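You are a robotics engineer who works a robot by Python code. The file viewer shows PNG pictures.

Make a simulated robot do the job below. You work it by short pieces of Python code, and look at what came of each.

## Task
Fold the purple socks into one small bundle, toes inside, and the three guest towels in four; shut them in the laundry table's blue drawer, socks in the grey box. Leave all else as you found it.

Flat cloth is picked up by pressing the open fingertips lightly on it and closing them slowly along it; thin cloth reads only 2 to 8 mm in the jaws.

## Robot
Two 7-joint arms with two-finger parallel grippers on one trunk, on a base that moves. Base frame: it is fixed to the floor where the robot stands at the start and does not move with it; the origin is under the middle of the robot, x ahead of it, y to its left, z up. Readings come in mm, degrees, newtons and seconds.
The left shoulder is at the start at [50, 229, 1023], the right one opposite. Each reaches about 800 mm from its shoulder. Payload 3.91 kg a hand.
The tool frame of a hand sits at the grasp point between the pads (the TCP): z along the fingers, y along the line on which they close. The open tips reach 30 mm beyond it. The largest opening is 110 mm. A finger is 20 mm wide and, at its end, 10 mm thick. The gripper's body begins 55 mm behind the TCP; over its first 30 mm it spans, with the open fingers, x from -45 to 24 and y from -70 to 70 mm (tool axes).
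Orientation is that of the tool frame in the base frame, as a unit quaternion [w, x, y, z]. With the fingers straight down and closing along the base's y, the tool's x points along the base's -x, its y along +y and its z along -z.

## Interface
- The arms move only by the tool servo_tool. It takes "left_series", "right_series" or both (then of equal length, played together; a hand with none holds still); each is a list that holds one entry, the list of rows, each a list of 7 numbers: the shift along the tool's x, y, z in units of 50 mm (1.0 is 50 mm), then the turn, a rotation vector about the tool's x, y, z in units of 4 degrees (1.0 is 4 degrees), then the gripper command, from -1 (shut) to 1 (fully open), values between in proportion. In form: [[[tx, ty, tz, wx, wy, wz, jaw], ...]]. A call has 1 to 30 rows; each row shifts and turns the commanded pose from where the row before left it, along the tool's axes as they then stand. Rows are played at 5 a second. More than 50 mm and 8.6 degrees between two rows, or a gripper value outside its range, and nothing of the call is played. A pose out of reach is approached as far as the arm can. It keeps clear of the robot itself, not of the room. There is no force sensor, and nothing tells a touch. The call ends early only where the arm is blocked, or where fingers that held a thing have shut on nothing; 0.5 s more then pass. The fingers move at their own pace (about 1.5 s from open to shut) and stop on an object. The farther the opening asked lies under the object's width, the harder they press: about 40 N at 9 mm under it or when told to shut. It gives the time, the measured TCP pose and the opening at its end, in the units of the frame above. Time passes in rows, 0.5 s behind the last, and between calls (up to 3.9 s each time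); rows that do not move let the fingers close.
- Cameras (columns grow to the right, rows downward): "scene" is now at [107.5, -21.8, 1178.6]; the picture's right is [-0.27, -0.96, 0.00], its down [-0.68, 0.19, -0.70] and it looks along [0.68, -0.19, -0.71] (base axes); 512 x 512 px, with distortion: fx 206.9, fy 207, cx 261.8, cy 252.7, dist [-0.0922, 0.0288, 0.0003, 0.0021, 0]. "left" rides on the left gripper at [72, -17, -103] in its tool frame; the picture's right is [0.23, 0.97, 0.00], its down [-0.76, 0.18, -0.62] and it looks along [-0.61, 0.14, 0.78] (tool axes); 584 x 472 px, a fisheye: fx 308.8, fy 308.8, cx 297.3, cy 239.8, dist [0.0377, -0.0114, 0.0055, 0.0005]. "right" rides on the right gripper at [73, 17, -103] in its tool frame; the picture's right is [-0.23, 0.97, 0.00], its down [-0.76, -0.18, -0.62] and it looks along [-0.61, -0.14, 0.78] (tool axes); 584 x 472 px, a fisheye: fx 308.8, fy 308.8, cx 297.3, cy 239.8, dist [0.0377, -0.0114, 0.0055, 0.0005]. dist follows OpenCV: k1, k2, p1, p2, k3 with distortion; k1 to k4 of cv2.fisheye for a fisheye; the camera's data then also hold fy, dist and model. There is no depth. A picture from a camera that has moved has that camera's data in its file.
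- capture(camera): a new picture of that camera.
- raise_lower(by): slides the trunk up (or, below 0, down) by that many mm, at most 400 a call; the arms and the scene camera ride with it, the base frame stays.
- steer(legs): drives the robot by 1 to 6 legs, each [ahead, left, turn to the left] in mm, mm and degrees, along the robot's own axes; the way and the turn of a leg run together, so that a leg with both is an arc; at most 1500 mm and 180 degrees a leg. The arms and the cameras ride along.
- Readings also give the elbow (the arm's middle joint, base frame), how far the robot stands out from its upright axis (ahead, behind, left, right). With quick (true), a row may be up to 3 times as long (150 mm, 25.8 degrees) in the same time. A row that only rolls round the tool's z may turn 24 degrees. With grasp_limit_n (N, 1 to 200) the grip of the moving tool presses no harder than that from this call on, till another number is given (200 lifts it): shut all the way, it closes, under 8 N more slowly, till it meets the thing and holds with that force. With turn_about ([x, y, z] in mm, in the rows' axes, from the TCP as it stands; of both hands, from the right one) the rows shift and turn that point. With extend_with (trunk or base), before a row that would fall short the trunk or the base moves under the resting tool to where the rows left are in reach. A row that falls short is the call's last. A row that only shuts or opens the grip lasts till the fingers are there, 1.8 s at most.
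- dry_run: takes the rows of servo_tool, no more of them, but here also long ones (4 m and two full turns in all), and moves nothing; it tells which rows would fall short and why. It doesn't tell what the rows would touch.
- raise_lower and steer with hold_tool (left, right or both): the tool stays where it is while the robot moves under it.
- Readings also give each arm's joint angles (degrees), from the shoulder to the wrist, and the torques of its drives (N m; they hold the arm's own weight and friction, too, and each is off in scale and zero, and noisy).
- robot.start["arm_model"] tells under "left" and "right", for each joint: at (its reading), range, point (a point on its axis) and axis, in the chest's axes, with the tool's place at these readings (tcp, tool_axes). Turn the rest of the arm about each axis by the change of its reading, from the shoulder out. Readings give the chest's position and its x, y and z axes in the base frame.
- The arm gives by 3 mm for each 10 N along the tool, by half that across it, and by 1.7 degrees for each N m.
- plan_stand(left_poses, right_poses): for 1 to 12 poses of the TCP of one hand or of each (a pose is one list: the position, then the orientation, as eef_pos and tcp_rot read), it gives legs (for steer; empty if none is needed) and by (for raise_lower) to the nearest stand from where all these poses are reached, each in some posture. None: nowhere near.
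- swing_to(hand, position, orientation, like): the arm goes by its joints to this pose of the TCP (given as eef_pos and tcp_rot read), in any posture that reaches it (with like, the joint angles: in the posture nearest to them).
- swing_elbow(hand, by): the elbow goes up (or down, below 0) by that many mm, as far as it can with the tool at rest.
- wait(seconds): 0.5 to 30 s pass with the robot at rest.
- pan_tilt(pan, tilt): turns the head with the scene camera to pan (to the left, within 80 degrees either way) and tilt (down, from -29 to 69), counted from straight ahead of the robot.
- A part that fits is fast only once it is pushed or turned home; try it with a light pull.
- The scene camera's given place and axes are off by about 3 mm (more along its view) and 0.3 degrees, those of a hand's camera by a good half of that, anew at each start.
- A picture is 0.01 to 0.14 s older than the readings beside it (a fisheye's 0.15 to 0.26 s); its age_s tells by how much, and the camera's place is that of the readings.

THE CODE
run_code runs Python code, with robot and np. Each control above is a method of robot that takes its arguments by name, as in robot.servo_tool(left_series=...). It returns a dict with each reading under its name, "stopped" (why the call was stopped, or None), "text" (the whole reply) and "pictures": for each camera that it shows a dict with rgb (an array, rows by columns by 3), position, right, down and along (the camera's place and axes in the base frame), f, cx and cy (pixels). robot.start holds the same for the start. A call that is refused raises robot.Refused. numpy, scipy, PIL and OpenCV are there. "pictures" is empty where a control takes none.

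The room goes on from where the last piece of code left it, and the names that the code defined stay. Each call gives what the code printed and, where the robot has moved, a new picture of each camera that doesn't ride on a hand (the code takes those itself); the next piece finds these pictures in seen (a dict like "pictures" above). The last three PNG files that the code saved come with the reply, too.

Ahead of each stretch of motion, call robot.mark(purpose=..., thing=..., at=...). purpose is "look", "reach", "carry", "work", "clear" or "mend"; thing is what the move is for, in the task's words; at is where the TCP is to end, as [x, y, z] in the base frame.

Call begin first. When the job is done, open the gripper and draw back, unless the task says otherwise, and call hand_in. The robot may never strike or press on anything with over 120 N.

Request:
begin()

```text
The code runs in /workdir/runs/start0.
time_s: 0.0
left_eef_pos: [539.0, 110.5, 930.1]
left_tcp_rot: [-0.004, -0.002, 1.0, 0.002]
left_grip_width: 110.0
left_joint angles: [100.9, 22.4, -89.5, 73.0, 98.6, -97.8, 51.4]
left_joint torques: [15.69, 0.51, 5.6, -0.53, 0.01, -0.01, -0.06]
left_elbow: [338.9, 329.0, 1078.8]
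right_eef_pos: [321.4, -265.0, 837.8]
right_tcp_rot: [-0.004, 0.0, 1.0, -0.004]
right_grip_width: 110.0
right_joint angles: [67.0, 70.5, -63.7, 134.1, -92.2, 99.0, -118.3]
right_joint torques: [10.61, 3.0, 5.0, 0.04, -0.05, -0.14, -0.1]
right_elbow: [163.8, -514.9, 984.9]
trunk travel left (down, up): [-243.0, 260.0]
robot x, y, heading: [-1.4, -0.5, -0.0]
stands out: [590.0, 300.0, 390.0, 580.0]
chest position: [0.0, -0.0, 1023.7]
chest axes: [[1.0, 0.0, 0.0], [0.0, 1.0, 0.0], [0.0, 0.0, 1.0]]
head pan, tilt: [-15.6, 45.2]
at 0 s; pictures: scene
```

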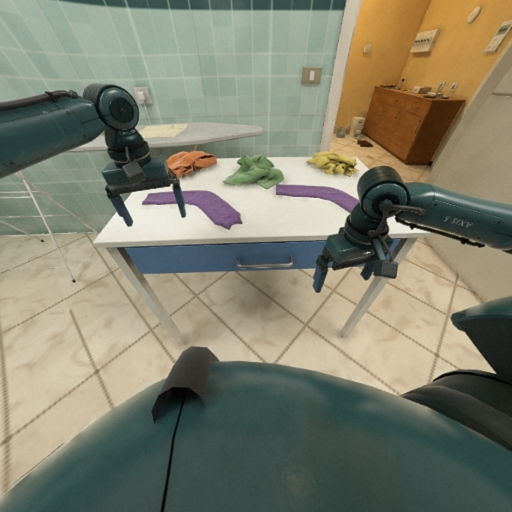

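```python
import numpy as np, cv2, os
from PIL import Image
print(os.getcwd())
print(robot.start.keys())
print({k:v for k,v in robot.start.items() if k not in('pictures','text')})
print({k:v for k,v in robot.start['pictures']['scene'].items() if k!='rgb'})
for c in ['left','right','scene']:
    r=robot.capture(camera=c)
    p=r['pictures'][c]
    print({k:v for k,v in p.items() if k!='rgb'})
    im=Image.fromarray(p['rgb']); im=im.resize((im.width*2,im.height*2),Image.LANCZOS); im.save(f'{c}.png')
```

```text
/workdir/runs/start0
dict_keys(['stopped', 'text', 'time_s', 'left_eef_pos', 'left_tcp_rot', 'left_grip_width', 'left_joint angles', 'left_joint torques', 'left_elbow', 'right_eef_pos', 'right_tcp_rot', 'right_grip_width', 'right_joint angles', 'right_joint torques', 'right_elbow', 'trunk travel left (down, up)', 'robot x, y, heading', 'stands out', 'chest position', 'chest axes', 'head pan, tilt', 'pictures', 'arm_model'])
{'stopped': None, 'time_s': 0.0, 'left_eef_pos': [539.0, 110.5, 930.1], 'left_tcp_rot': [-0.004, -0.002, 1.0, 0.002], 'left_grip_width': 110.0, 'left_joint angles': [100.9, 22.4, -89.5, 73.0, 98.6, -97.8, 51.4], 'left_joint torques': [15.69, 0.51, 5.6, -0.53, 0.01, -0.01, -0.06], 'left_elbow': [338.9, 329.0, 1078.8], 'right_eef_pos': [321.4, -265.0, 837.8], 'right_tcp_rot': [-0.004, 0.0, 1.0, -0.004], 'right_grip_width': 110.0, 'right_joint angles': [67.0, 70.5, -63.7, 134.1, -92.2, 99.0, -118.3], 'right_joint torques': [10.61, 3.0, 5.0, 0.04, -0.05, -0.14, -0.1], 'right_elbow': [163.8, -514.9, 984.9], 'trunk travel left (down, up)': [-243.0, 260.0], 'robot x, y, heading': [-1.4, -0.5, -0.0], 'stands out': [590.0, 300.0, 390.0, 580.0], 'chest position': [0.0, -0.0, 1023.7], 'chest axes': [[1.0, 0.0, 0.0], [0.0, 1.0, 0.0], [0.0, 0.0, 1.0]], 'head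 pan, tilt': [-15.6, 45.2], 'arm_model': {'left': {'at': [100.85, 22.43, -89.5, 72.99, 98.58, -97.78, 51.41], 'range': [[-66.0, 170.0], [-23.0, 147.0], [-147.0, 147.0], [2.0, 144.0], [-164.0, 164.0], [-115.0, 115.0], [-172.0, 172.0]], 'point': [[50.0, 164.6, 0.0], [50.0, 229.0, 0.0], [134.4, 264.5, 16.2], [338.9, 328.8, 55.6], [413.8, 267.4, 70.7], [540.8, 109.8, 96.8], [540.3, 110.0, 41.8]], 'axis': [[0.0, -1.0, 0.0], [-0.1883, 0.0, 0.9821], [-0.9078, -0.3816, -0.1741], [0.1916, -0.008, -0.9814], [-0.6224, 0.7722, -0.1278], [-0.779, -0.627, 0.0051], [0.0088, -0.0028, 1.0]], 'slides': [False, False, False, False, False, False, False], 'tcp': [539.1, 110.4, -93.2], 'tool_axes': [[-1.0, -0.0041, 0.0088], [-0.0041, 1.0, 0.0029], [-0.0088, 0.0028, -1.0]]}, 'right': {'at': [66.99, 70.54, -63.66, 134.08, -92.17, 98.99, -118.32], 'range': [[-66.0, 170.0], [-23.0, 147.0], [-147.0, 147.0], [2.0, 144.0], [-164.0, 164.0], [-115.0, 115.0], [-172.0, 172.0]], 'point': [[50.0, -164.6, 0.0], [50.0, -229.0, 0.0], [78.5, -316.7, -12.1], [164.1, -515.3, -38.8], [226.8, -441.2, -25.5], [322.7, -263.6, 4.4], [322.4, -264.0, -50.6]], 'axis': [[0.0, -1.0, 0.0], [-0.3909, 0.0, -0.9204], [0.3066, -0.9429, -0.1302], [-0.0347, -0.1478, 0.9884], [0.4699, 0.8704, 0.1466], [-0.8801, 0.4748, 0.0018], [-0.0062, -0.0076, -1.0]], 'slides': [False, False, False, False, False, False, False], 'tcp': [321.5, -265.0, -185.6], 'tool_axes': [[-1.0, 0.0004, 0.0062], [0.0004, 1.0, -0.0076], [-0.0062, -0.0076, -1.0]]}}}
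{'position': array([ 107.5,  -21.8, 1178.6]), 'right': array([-0.269 , -0.9631,  0.    ]), 'down': array([-0.6835,  0.1909, -0.7045]), 'along': array([ 0.6785, -0.1895, -0.7097]), 'f': 206.9, 'cx': 261.8, 'cy': 252.7, 'fy': 207.0, 'dist': array([-0.0922,  0.0288,  0.0003,  0.0021,  0.    ]), 'model': 'radial', 'age_s': 0.02}
{'position': array([ 468. ,   93.3, 1033.2]), 'right': array([-0.2308,  0.973 ,  0.0048]), 'down': array([0.7662, 0.1787, 0.6172]), 'along': array([ 0.5996,  0.1461, -0.7868]), 'f': 308.8, 'cx': 297.3, 'cy': 239.8, 'fy': 308.8, 'dist': array([ 0.0377, -0.0114,  0.0055,  0.0005]), 'model': 'fisheye', 'age_s': 0.226}
{'position': array([ 248.8, -246.5,  942.1]), 'right': array([ 0.2281,  0.9736, -0.0086]), 'down': array([ 0.7652, -0.1738,  0.6199]), 'along': array([ 0.602 , -0.1479, -0.7847]), 'f': 308.8, 'cx': 297.3, 'cy': 239.8, 'fy': 308.8, 'dist': array([ 0.0377, -0.0114,  0.0055,  0.0005]), 'model': 'fisheye', 'age_s': 0.209}
{'position': array([ 107.5,  -21.8, 1178.6]), 'right': array([-0.269 , -0.9631,  0.    ]), 'down': array([-0.6835,  0.1909, -0.7045]), 'along': array([ 0.6785, -0.1895, -0.7097]), 'f': 206.9, 'cx': 261.8, 'cy': 252.7, 'fy': 207.0, 'dist': array([-0.0922,  0.0288,  0.0003,  0.0021,  0.    ]), 'model': 'radial', 'age_s': 0.02}
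at 0 s; pictures: left.png, right.png, scene.png
```

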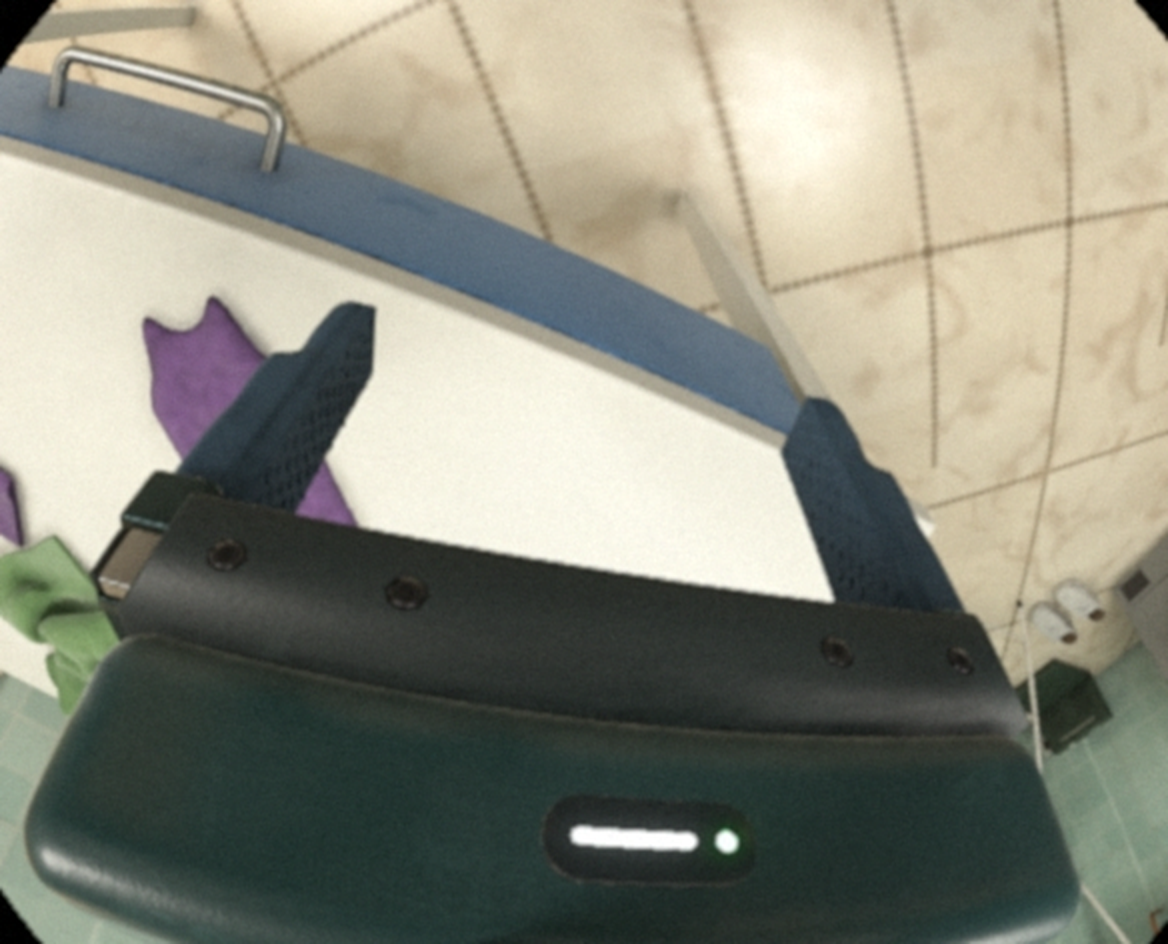

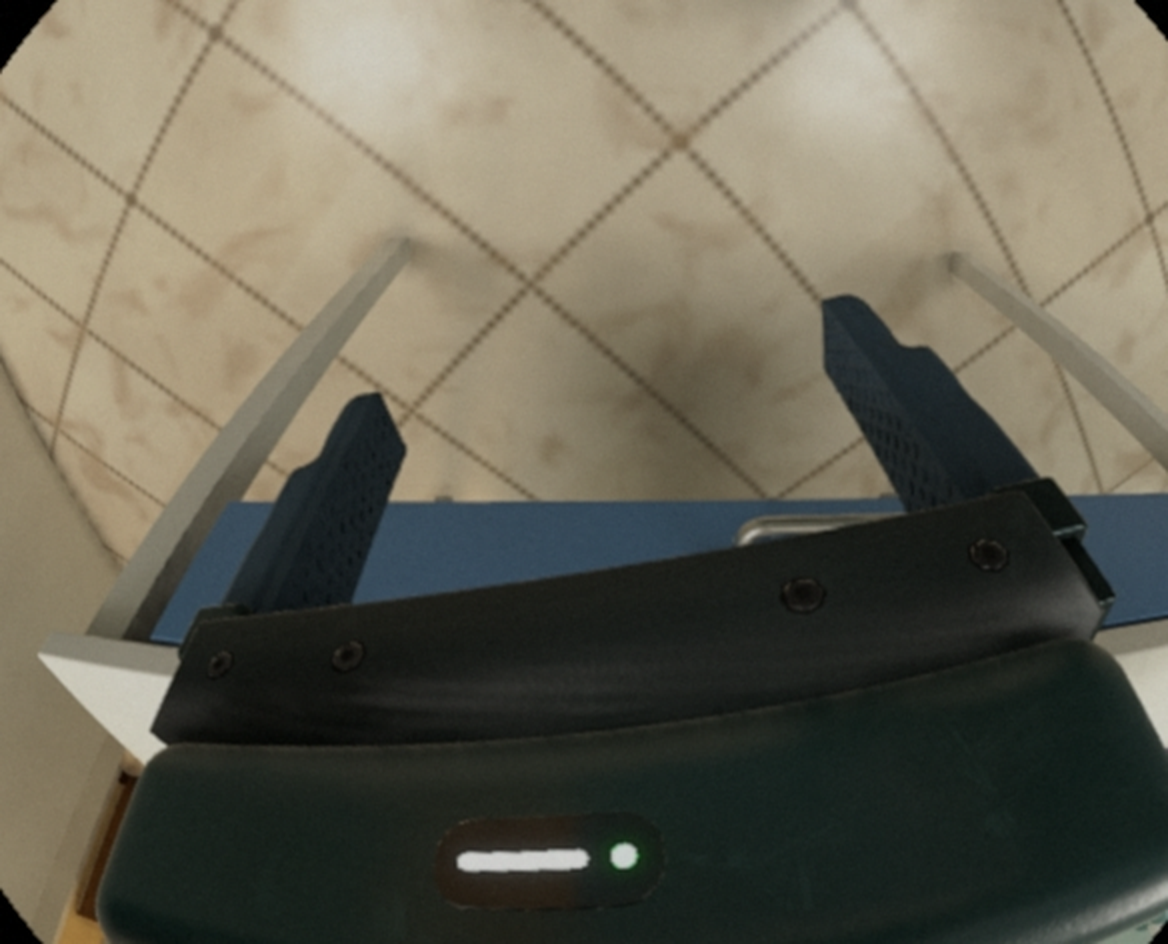

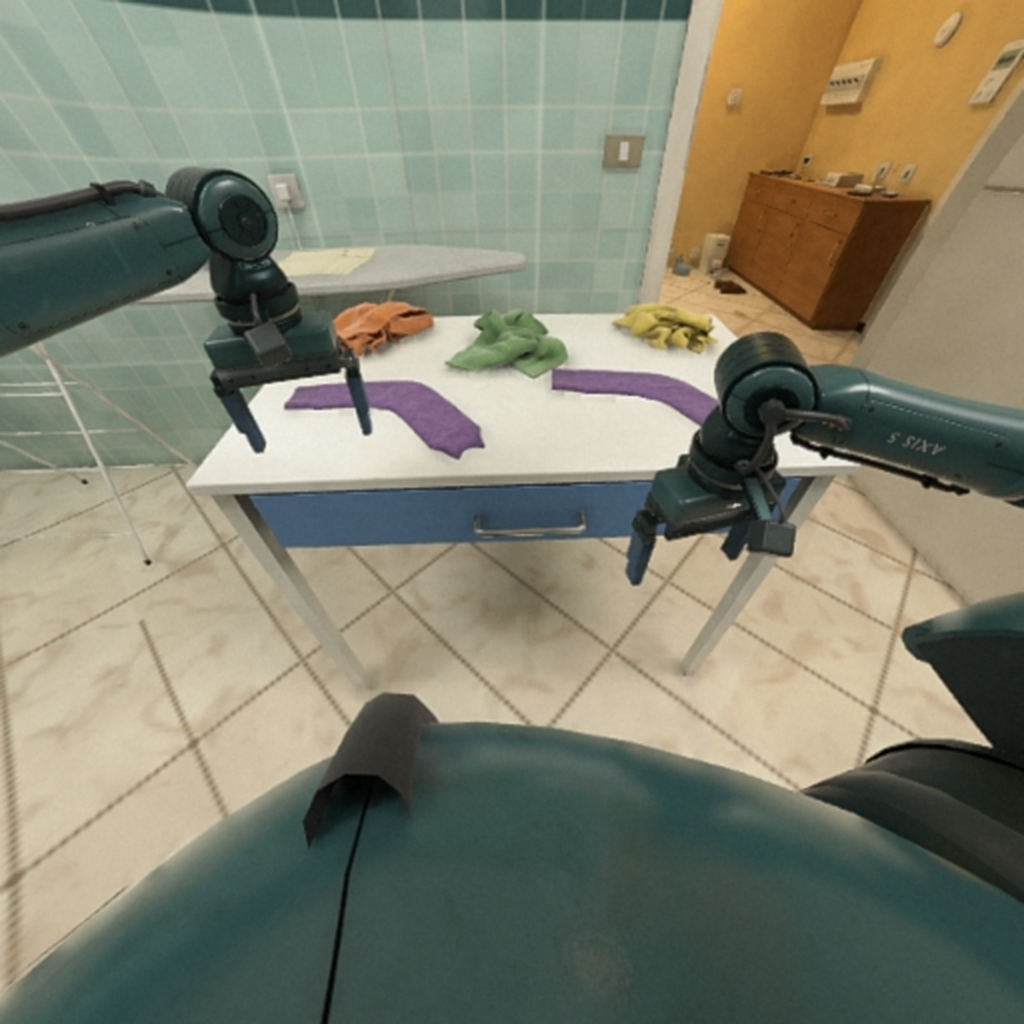

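```python
from scipy.spatial.transform import Rotation as Rot, Slerp
np.set_printoptions(precision=1,suppress=True,linewidth=150)
def Kmat(p): return np.array([[p['f'],0,p['cx']],[0,p.get('fy',p['f']),p['cy']],[0,0,1.]])
def Rcam(p):
    M=np.array([p['right'],p['down'],p['along']],float).T
    u,s,vt=np.linalg.svd(M); return u@vt
def rays(p,uv):
    uv=np.array(uv,float).reshape(-1,1,2)
    if p['model']=='fisheye':
        x=(uv[:,0,0]-p['cx'])/p['f']; y=(uv[:,0,1]-p['cy'])/p['fy']
        td=np.hypot(x,y); k=p['dist']; t=td.copy()
        for _ in range(20):
            f=t*(1+k[0]*t**2+k[1]*t**4+k[2]*t**6+k[3]*t**8)-td
            df=1+3*k[0]*t**2+5*k[1]*t**4+7*k[2]*t**6+9*k[3]*t**8
            t-=f/df
        s=np.sin(t)/np.maximum(td,1e-9)
        d=np.c_[x*s,y*s,np.cos(t)]
    else:
        n=cv2.undistortPointsIter(uv,Kmat(p),np.array(p['dist'],float),None,None,(3,100,1e-9))[:,0]
        d=np.c_[n,np.ones(len(n))]
    d=d@Rcam(p).T
    return d/np.linalg.norm(d,axis=1,keepdims=True)
def proj(p,X):
    X=np.array(X,float).reshape(-1,3); c=(X-p['position'])@Rcam(p)
    if p['model']=='fisheye':
        r=np.hypot(c[:,0],c[:,1]); t=np.arctan2(r,c[:,2]); k=p['dist']
        td=t*(1+k[0]*t**2+k[1]*t**4+k[2]*t**6+k[3]*t**8)
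        s=td/np.maximum(r,1e-9)
        return np.c_[p['cx']+p['f']*c[:,0]*s,p['cy']+p['fy']*c[:,1]*s]
    k1,k2,p1,p2,k3=p['dist']; z=np.maximum(c[:,2],1e-6); x=c[:,0]/z; y=c[:,1]/z; r2=x*x+y*y
    f=1+k1*r2+k2*r2**2+k3*r2**3
    return np.c_[p['cx']+p['f']*(x*f+2*p1*x*y+p2*(r2+2*x*x)),p['cy']+p['fy']*(y*f+p1*(r2+2*y*y)+2*p2*x*y)]
def onz(p,uv,z):
    d=rays(p,uv); t=(z-p['position'][2])/d[:,2]; return p['position']+d*t[:,None]
def tri(*obs):
    A=np.zeros((3,3));b=np.zeros(3);L=[]
    for p,uv in obs:
        d=rays(p,uv)[0]; M=np.eye(3)-np.outer(d,d); A+=M; b+=M@p['position']; L.append((M,p['position']))
    X=np.linalg.solve(A,b); return X,np.array([np.linalg.norm(M@(X-o)) for M,o in L])
def cap(c): return robot.capture(camera=c)['pictures'][c]
def avgcap(c,n=4):
    ps=[cap(c) for _ in range(n)]; p=dict(ps[-1]); p['rgb']=np.mean([q['rgb'] for q in ps],0).round().astype(np.uint8); return p
def crop(p,x0,y0,x1,y1,s,name,grid=20):
    im=cv2.resize(np.ascontiguousarray(p['rgb'][y0:y1,x0:x1]),None,fx=s,fy=s,interpolation=cv2.INTER_CUBIC)
    if grid:
        for x in range((x0+grid-1)//grid*grid,x1,grid):
            X=int((x-x0+.5)*s); cv2.line(im,(X,0),(X,8),(255,0,0),1); cv2.putText(im,str(x),(X-12,20),0,.4,(255,0,0),1)
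        for y in range((y0+grid-1)//grid*grid,y1,grid):
            Y=int((y-y0+.5)*s); cv2.line(im,(0,Y),(8,Y),(255,0,0),1); cv2.putText(im,str(y),(10,Y+4),0,.4,(255,0,0),1)
    Image.fromarray(im).save(name)
S0=avgcap('scene');L0=avgcap('left');R0=avgcap('right')
def h(x,y): return ((x+.5)/2-.5,(y+.5)/2-.5)
print('FL corner',tri((S0,h(188,486)),(L0,h(936,524))))
print('handle L foot',tri((S0,h(478,519)),(L0,h(269,168))))
print('handle R foot',tri((S0,h(581,516)),(L0,h(57,104))))
print('sock tip a',tri((S0,h(458,458)),(L0,h(213,297))))
print('sock tip b',tri((S0,h(484,446)),(L0,h(146,319))))
print('green corner',tri((S0,h(531,377)),(L0,h(55,536))))
print('sock2 cuff',tri((S0,h(553,390)),(L0,h(2,467))))
print('drawer bl',tri((S0,h(286,547)),(L0,h(770,349))))
print('leg L foot',tri((S0,h(365,688)),(L0,h(678,197)),(R0,h(952,260))))
print('leg R foot',tri((S0,h(686,674)),(R0,h(405,243))))
crop(S0,80,130,440,290,4,'a.png')
```

```text
FL corner (array([627.7, 325.2, 807.5]), array([0.6, 0.6]))
handle L foot (array([547.7, -69.4, 708.1]), array([1.5, 1.5]))
handle R foot (array([ 512.7, -227.2,  706. ]), array([1.1, 1.1]))
sock tip a (array([586.9, -54. , 799.8]), array([3.2, 3.2]))
sock tip b (array([604.5, -96. , 798.8]), array([4.2, 4.2]))
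green corner (array([ 787.4, -224.2,  799.4]), array([5.1, 5.1]))
sock2 cuff (array([ 726.2, -246.9,  802.9]), array([4.4, 4.4]))
drawer bl (array([612.9, 246.8, 665.1]), array([3.3, 3.3]))
leg L foot (array([653.5, 291.3, -18.3]), array([13. ,  7. ,  6.2]))
leg R foot (array([ 441.5, -607.4,   -1.8]), array([3.1, 3.1]))
at 0 s; pictures: a.png
```

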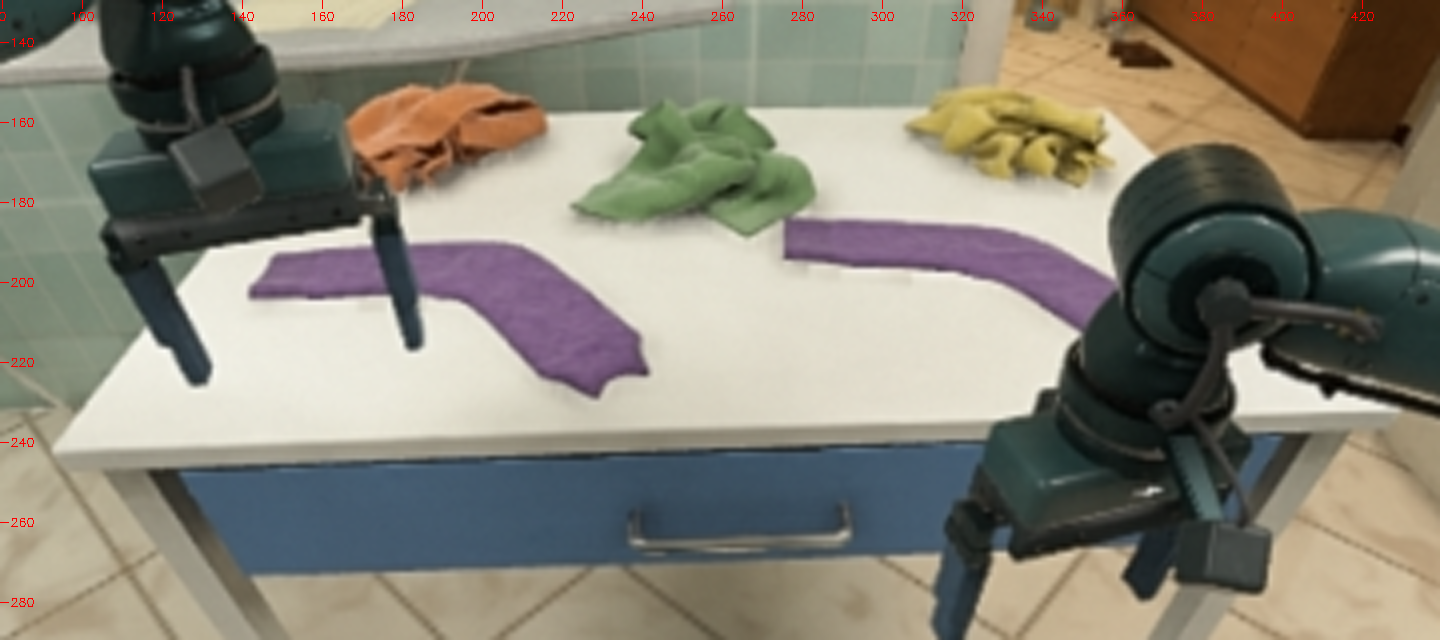

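```python
def ortho(p,z,x0,x1,y0,y1,s=1.0,name=None,grid=100,T=None,marks=()):
    # picture: up = +x, left = +y ; T=(origin,angle) gives a frame of its own
    xs=np.arange(x1,x0,-1/s); ys=np.arange(y1,y0,-1/s)
    Y,X=np.meshgrid(ys,xs)
    P=np.c_[X.ravel(),Y.ravel(),np.full(X.size,z)]
    if T is not None: P=T(P)
    uv=proj(p,P).reshape(X.shape+(2,)).astype(np.float32)
    im=cv2.remap(p['rgb'],uv[...,0],uv[...,1],cv2.INTER_CUBIC)
    raw=im.copy()
    if grid:
        ov=im.copy()
        for x in range(int(np.ceil(x0/grid))*grid,int(x1),grid):
            r=int(round((x1-x)*s)); cv2.line(ov,(0,r),(im.shape[1],r),(0,0,255),1)
        for y in range(int(np.ceil(y0/grid))*grid,int(y1),grid):
            c=int(round((y1-y)*s)); cv2.line(ov,(c,0),(c,im.shape[0]),(0,0,255),1)
        im=cv2.addWeighted(im,.78,ov,.22,0)
        for x in range(int(np.ceil(x0/grid))*grid,int(x1),grid):
            r=int(round((x1-x)*s)); cv2.putText(im,str(x),(2,r-2),0,.45,(255,0,0),1)
        for y in range(int(np.ceil(y0/grid))*grid,int(y1),grid):
            c=int(round((y1-y)*s)); cv2.putText(im,str(y),(c+2,12),0,.45,(255,0,0),1)
    for m in marks: cv2.circle(im,(int((y1-m[1])*s),int((x1-m[0])*s)),4,(255,0,0),1)
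    if name: Image.fromarray(im).save(name)
    return raw
ortho(S0,800,300,1300,-800,500,1,'a.png')
print(onz(S0,[(93.5,241.5),(430,231),(356,156.5),(220,157.5)],800))
print(onz(R0,[h(39,655)],800))
```

```text
[[ 645.2  335.5  800. ]
 [ 421.8 -640.3  800. ]
 [1007.5 -772.1  800. ]
 [1166.  -101.6  800. ]]
[[ 414.3 -630.5  800. ]]
at 0 s; pictures: a.png
```

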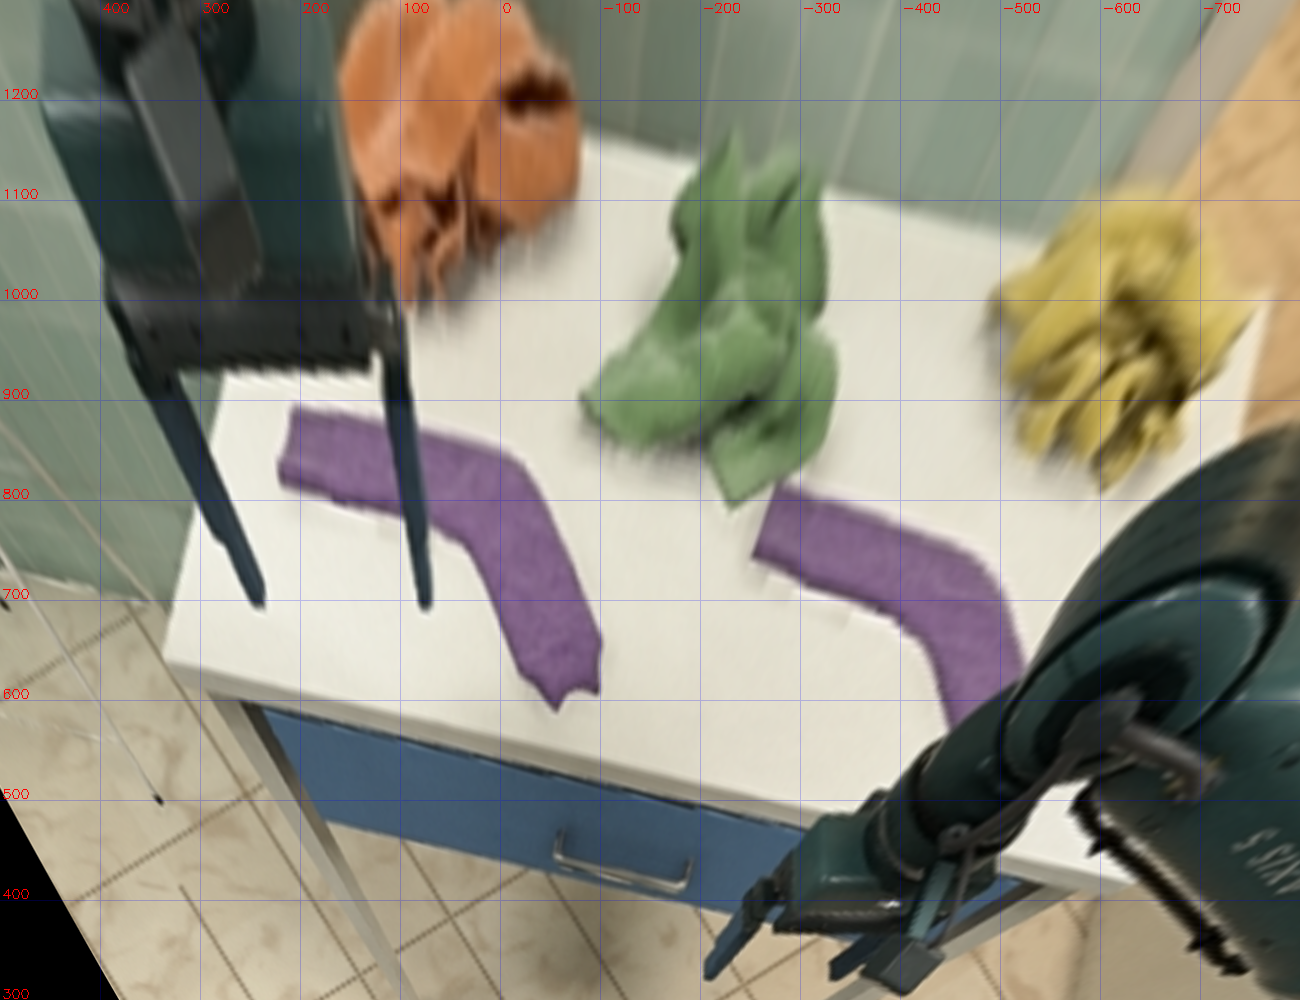

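```python
for z in (0,300,700):
    print(z,onz(R0,[(200,0),(300,0),(375,0),(450,0),(500,20)],z).tolist())
print(onz(S0,[(256,362)],800),onz(S0,[(256,362)],700))
print([m for m in dir(robot) if not m.startswith('_')])
import inspect
for m in ['servo_tool','dry_run','steer','raise_lower','plan_stand','swing_to','pan_tilt','mark']:
    try: print(m,inspect.signature(getattr(robot,m)))
    except Exception as e: print(m,e)
crop(S0,20,90,280,180,5,'a.png')
r=robot.plan_stand(left_poses=[[1100,60,840,0,0,1,0]],right_poses=[[950,-620,840,0,0,1,0]])
print(r['text'])
```

```text
0 [[80.27821887637262, -494.47260302641365, 0.0], [162.7538670082805, -227.08389326552413, 0.0], [198.4411696608728, -22.889748791730426, 0.0], [214.06171792520018, 203.869870411058, 0.0], [276.64097277280894, 373.75736920259124, 1.1368683772161603e-13]]
300 [[133.94187914289233, -415.5088190247959, 300.0], [190.15418533703104, -233.26671039782724, 300.0], [214.47731136742004, -94.09564557814468, 300.0], [225.1236907756831, 60.455199863008545, 300.0], [267.7753620819665, 176.24414262284677, 300.0]]
700 [[205.49342616491862, -310.2237736893055, 700.0], [226.68794310869836, -241.51046657423137, 700.0], [235.85883364281636, -189.0368412933637, 700.0], [239.8729879096603, -130.76436086772406, 700.0], [255.95454782750988, -87.10682615014608, 700.0]]
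[[217.4 -41.9 800. ]] [[246.4 -47.2 700. ]]
['Refused', 'start']
servo_tool (**given)
dry_run (**given)
steer (**given)
raise_lower (**given)
plan_stand (**given)
swing_to (**given)
pan_tilt (**given)
mark (**given)
legs: None
by: None
at 0 s; pictures: scene, a.png
```

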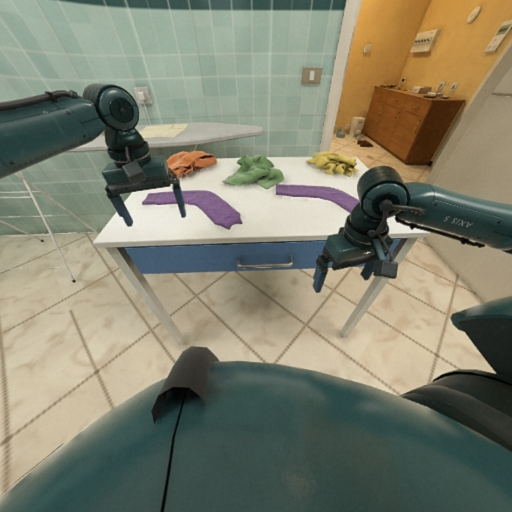

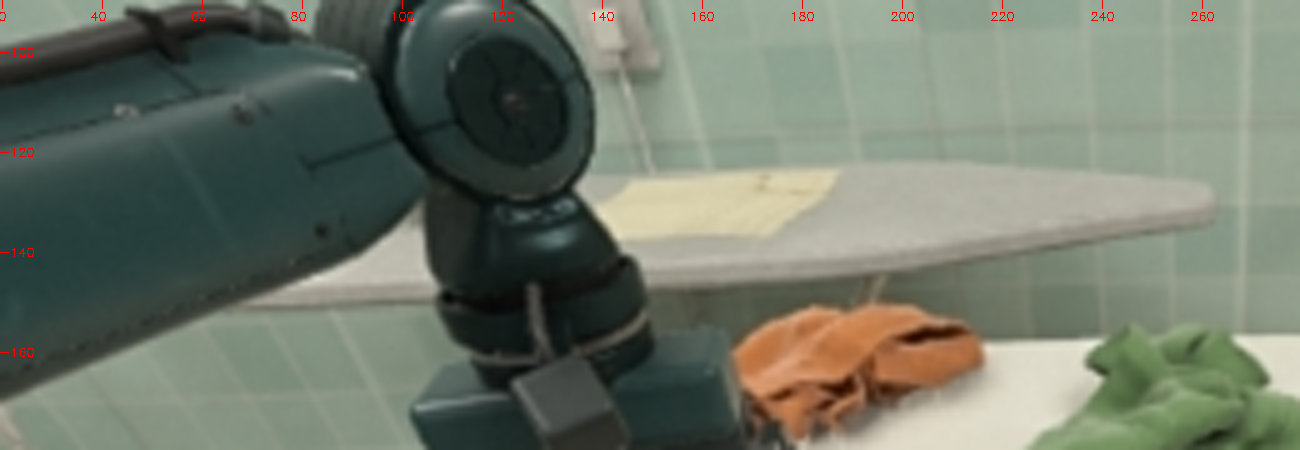

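```python
TO=np.array([533.5,-152.4,0.]); TA=np.radians(-12.9); TZ=800.
def RT(): return Rot.from_euler('z',TA)
def t2b(P): return RT().apply(np.array(P,float))+TO
def b2t(P): return RT().inv().apply(np.array(P,float)-TO)
ST={k:v for k,v in robot.start.items() if k!='pictures'}
def upd(r):
    for k,v in r.items():
        if k!='pictures': ST[k]=v
    return r
def leg_to(u,v,head=None):
    x,y,hd=ST['robot x, y, heading']; tgt=t2b([u,v,0]); head=np.degrees(TA) if head is None else head
    th=np.radians(head-hd); d=Rot.from_euler('z',-np.radians(hd)-th/2).apply([tgt[0]-x,tgt[1]-y,0])/np.sinc(th/2/np.pi)
    return [float(d[0]),float(d[1]),float(head-hd)]
lg=leg_to(-265,20); print(lg)
robot.mark(purpose='reach',thing='purple socks',at=[830,-85,1100])
r=upd(robot.raise_lower(by=170)); print(r['stopped'])
r=upd(robot.steer(legs=[lg])); print(r['text'])
r=upd(robot.pan_tilt(pan=0,tilt=50))
S1=avgcap('scene'); print({k:v for k,v in S1.items() if k!='rgb'})
crop(S1,0,60,512,420,2.5,'a.png')
ortho(S1,800,-50,700,-560,560,1.2,'b.png',T=t2b)
```

```text
[288.11032720420394, -41.29461385754058, -12.9]
None
time_s: 5.2
left_eef_pos: [830.7, -86.4, 1099.8]
left_tcp_rot: [-0.004, 0.11, 0.994, 0.002]
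left_grip_width: 110.0
left_joint angles: [101.0, 22.4, -89.7, 73.0, 98.7, -97.7, 51.3]
left_joint torques: [15.62, 0.98, 5.5, -0.67, -0.03, -0.01, -0.12]
left_elbow: [684.1, 170.8, 1249.1]
right_eef_pos: [534.6, -404.0, 1007.6]
right_tcp_rot: [-0.004, 0.112, 0.994, -0.003]
right_grip_width: 110.0
right_joint angles: [67.3, 70.6, -63.9, 134.1, -92.1, 98.9, -118.4]
right_joint torques: [10.49, 3.66, 4.97, 0.02, -0.02, -0.15, -0.11]
right_elbow: [324.9, -613.0, 1154.9]
trunk travel left (down, up): [-413.0, 90.0]
robot x, y, heading: [280.8, -76.4, -12.8]
stands out: [590.0, 300.0, 390.0, 580.0]
chest position: [280.2, -73.7, 1192.8]
chest axes: [[0.9747, -0.2235, -0.0004], [0.2235, 0.9747, 0.0001], [0.0004, -0.0002, 1.0]]
head pan, tilt: [-15.6, 45.2]
{'position': array([ 384. ,  -97.5, 1341.4]), 'right': array([-0.2, -1. ,  0. ]), 'down': array([-0.7,  0.2, -0.6]), 'along': array([ 0.6, -0.1, -0.8]), 'f': 206.9, 'cx': 261.8, 'cy': 252.7, 'fy': 207.0, 'dist': array([-0.1,  0. ,  0. ,  0. ,  0. ]), 'model': 'radial', 'age_s': 0.051}
at 6 s; pictures: scene, a.png, b.png
```

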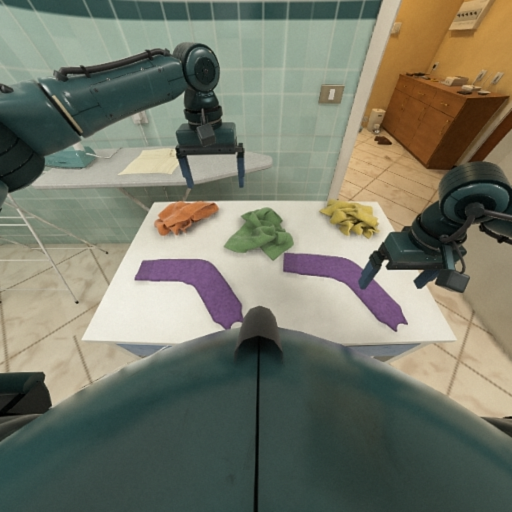

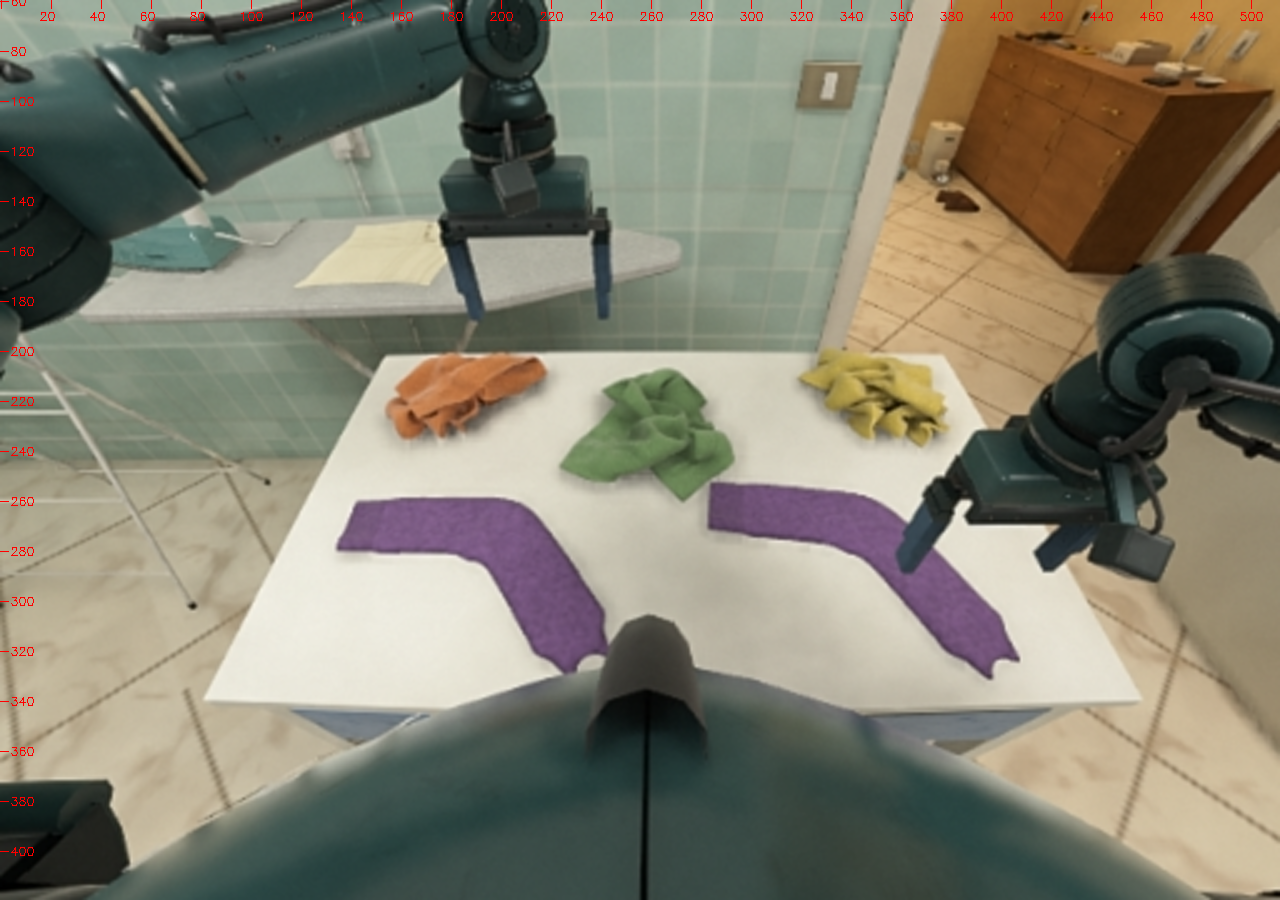

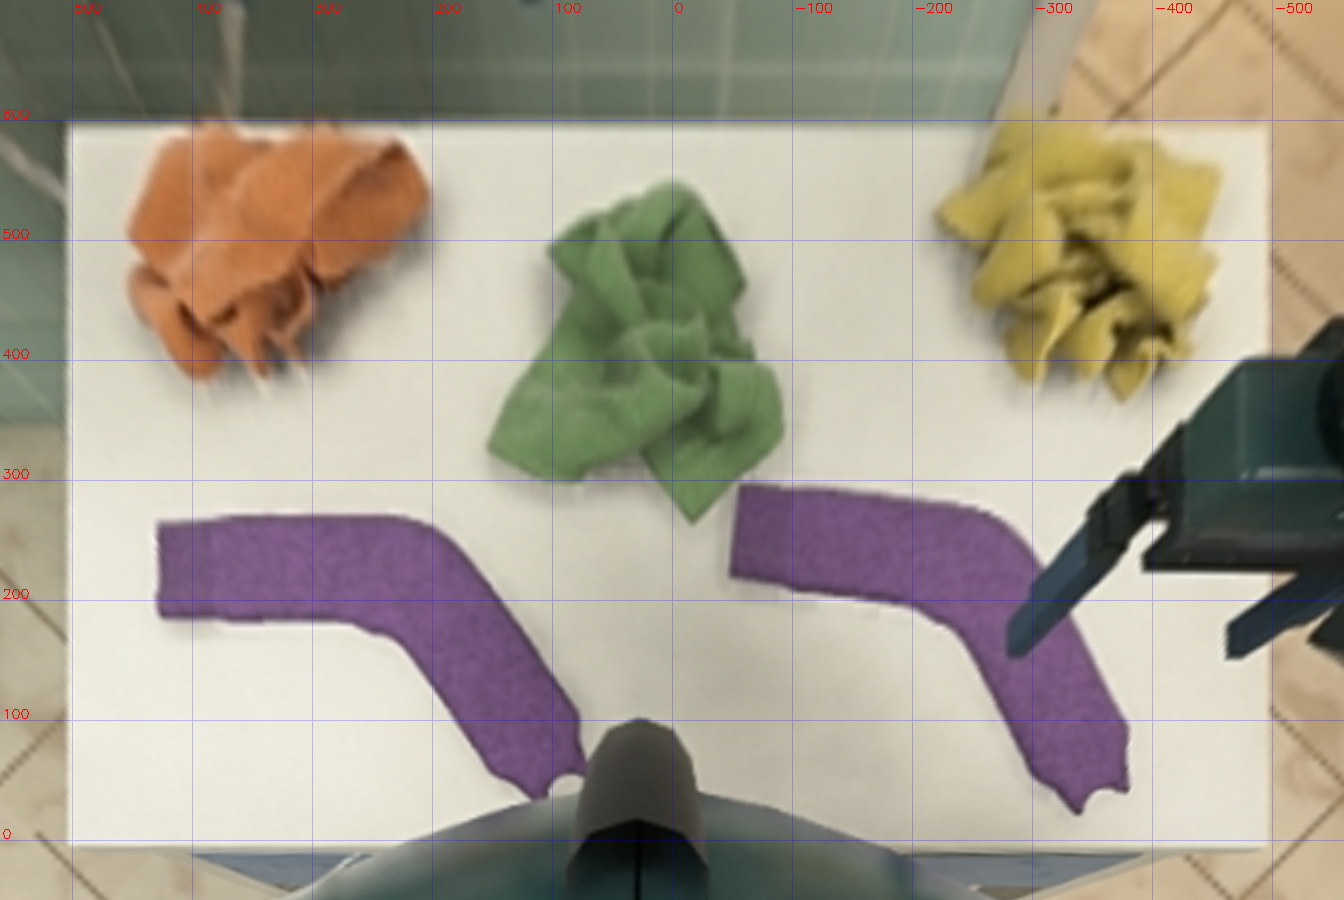

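```python
upd(r)
L1=avgcap('left');R1=avgcap('right')
ortho(L1,800,-50,700,-560,560,1.2,'a.png',T=t2b)
ortho(R1,800,-50,700,-560,560,1.2,'b.png',T=t2b)
Image.fromarray(cv2.resize(np.hstack([L1['rgb'][::-1,::-1],R1['rgb'][::-1,::-1]]),None,fx=1.5,fy=1.5,interpolation=cv2.INTER_CUBIC)).save('c.png')
```

```text
at 6 s; pictures: a.png, b.png, c.png
```

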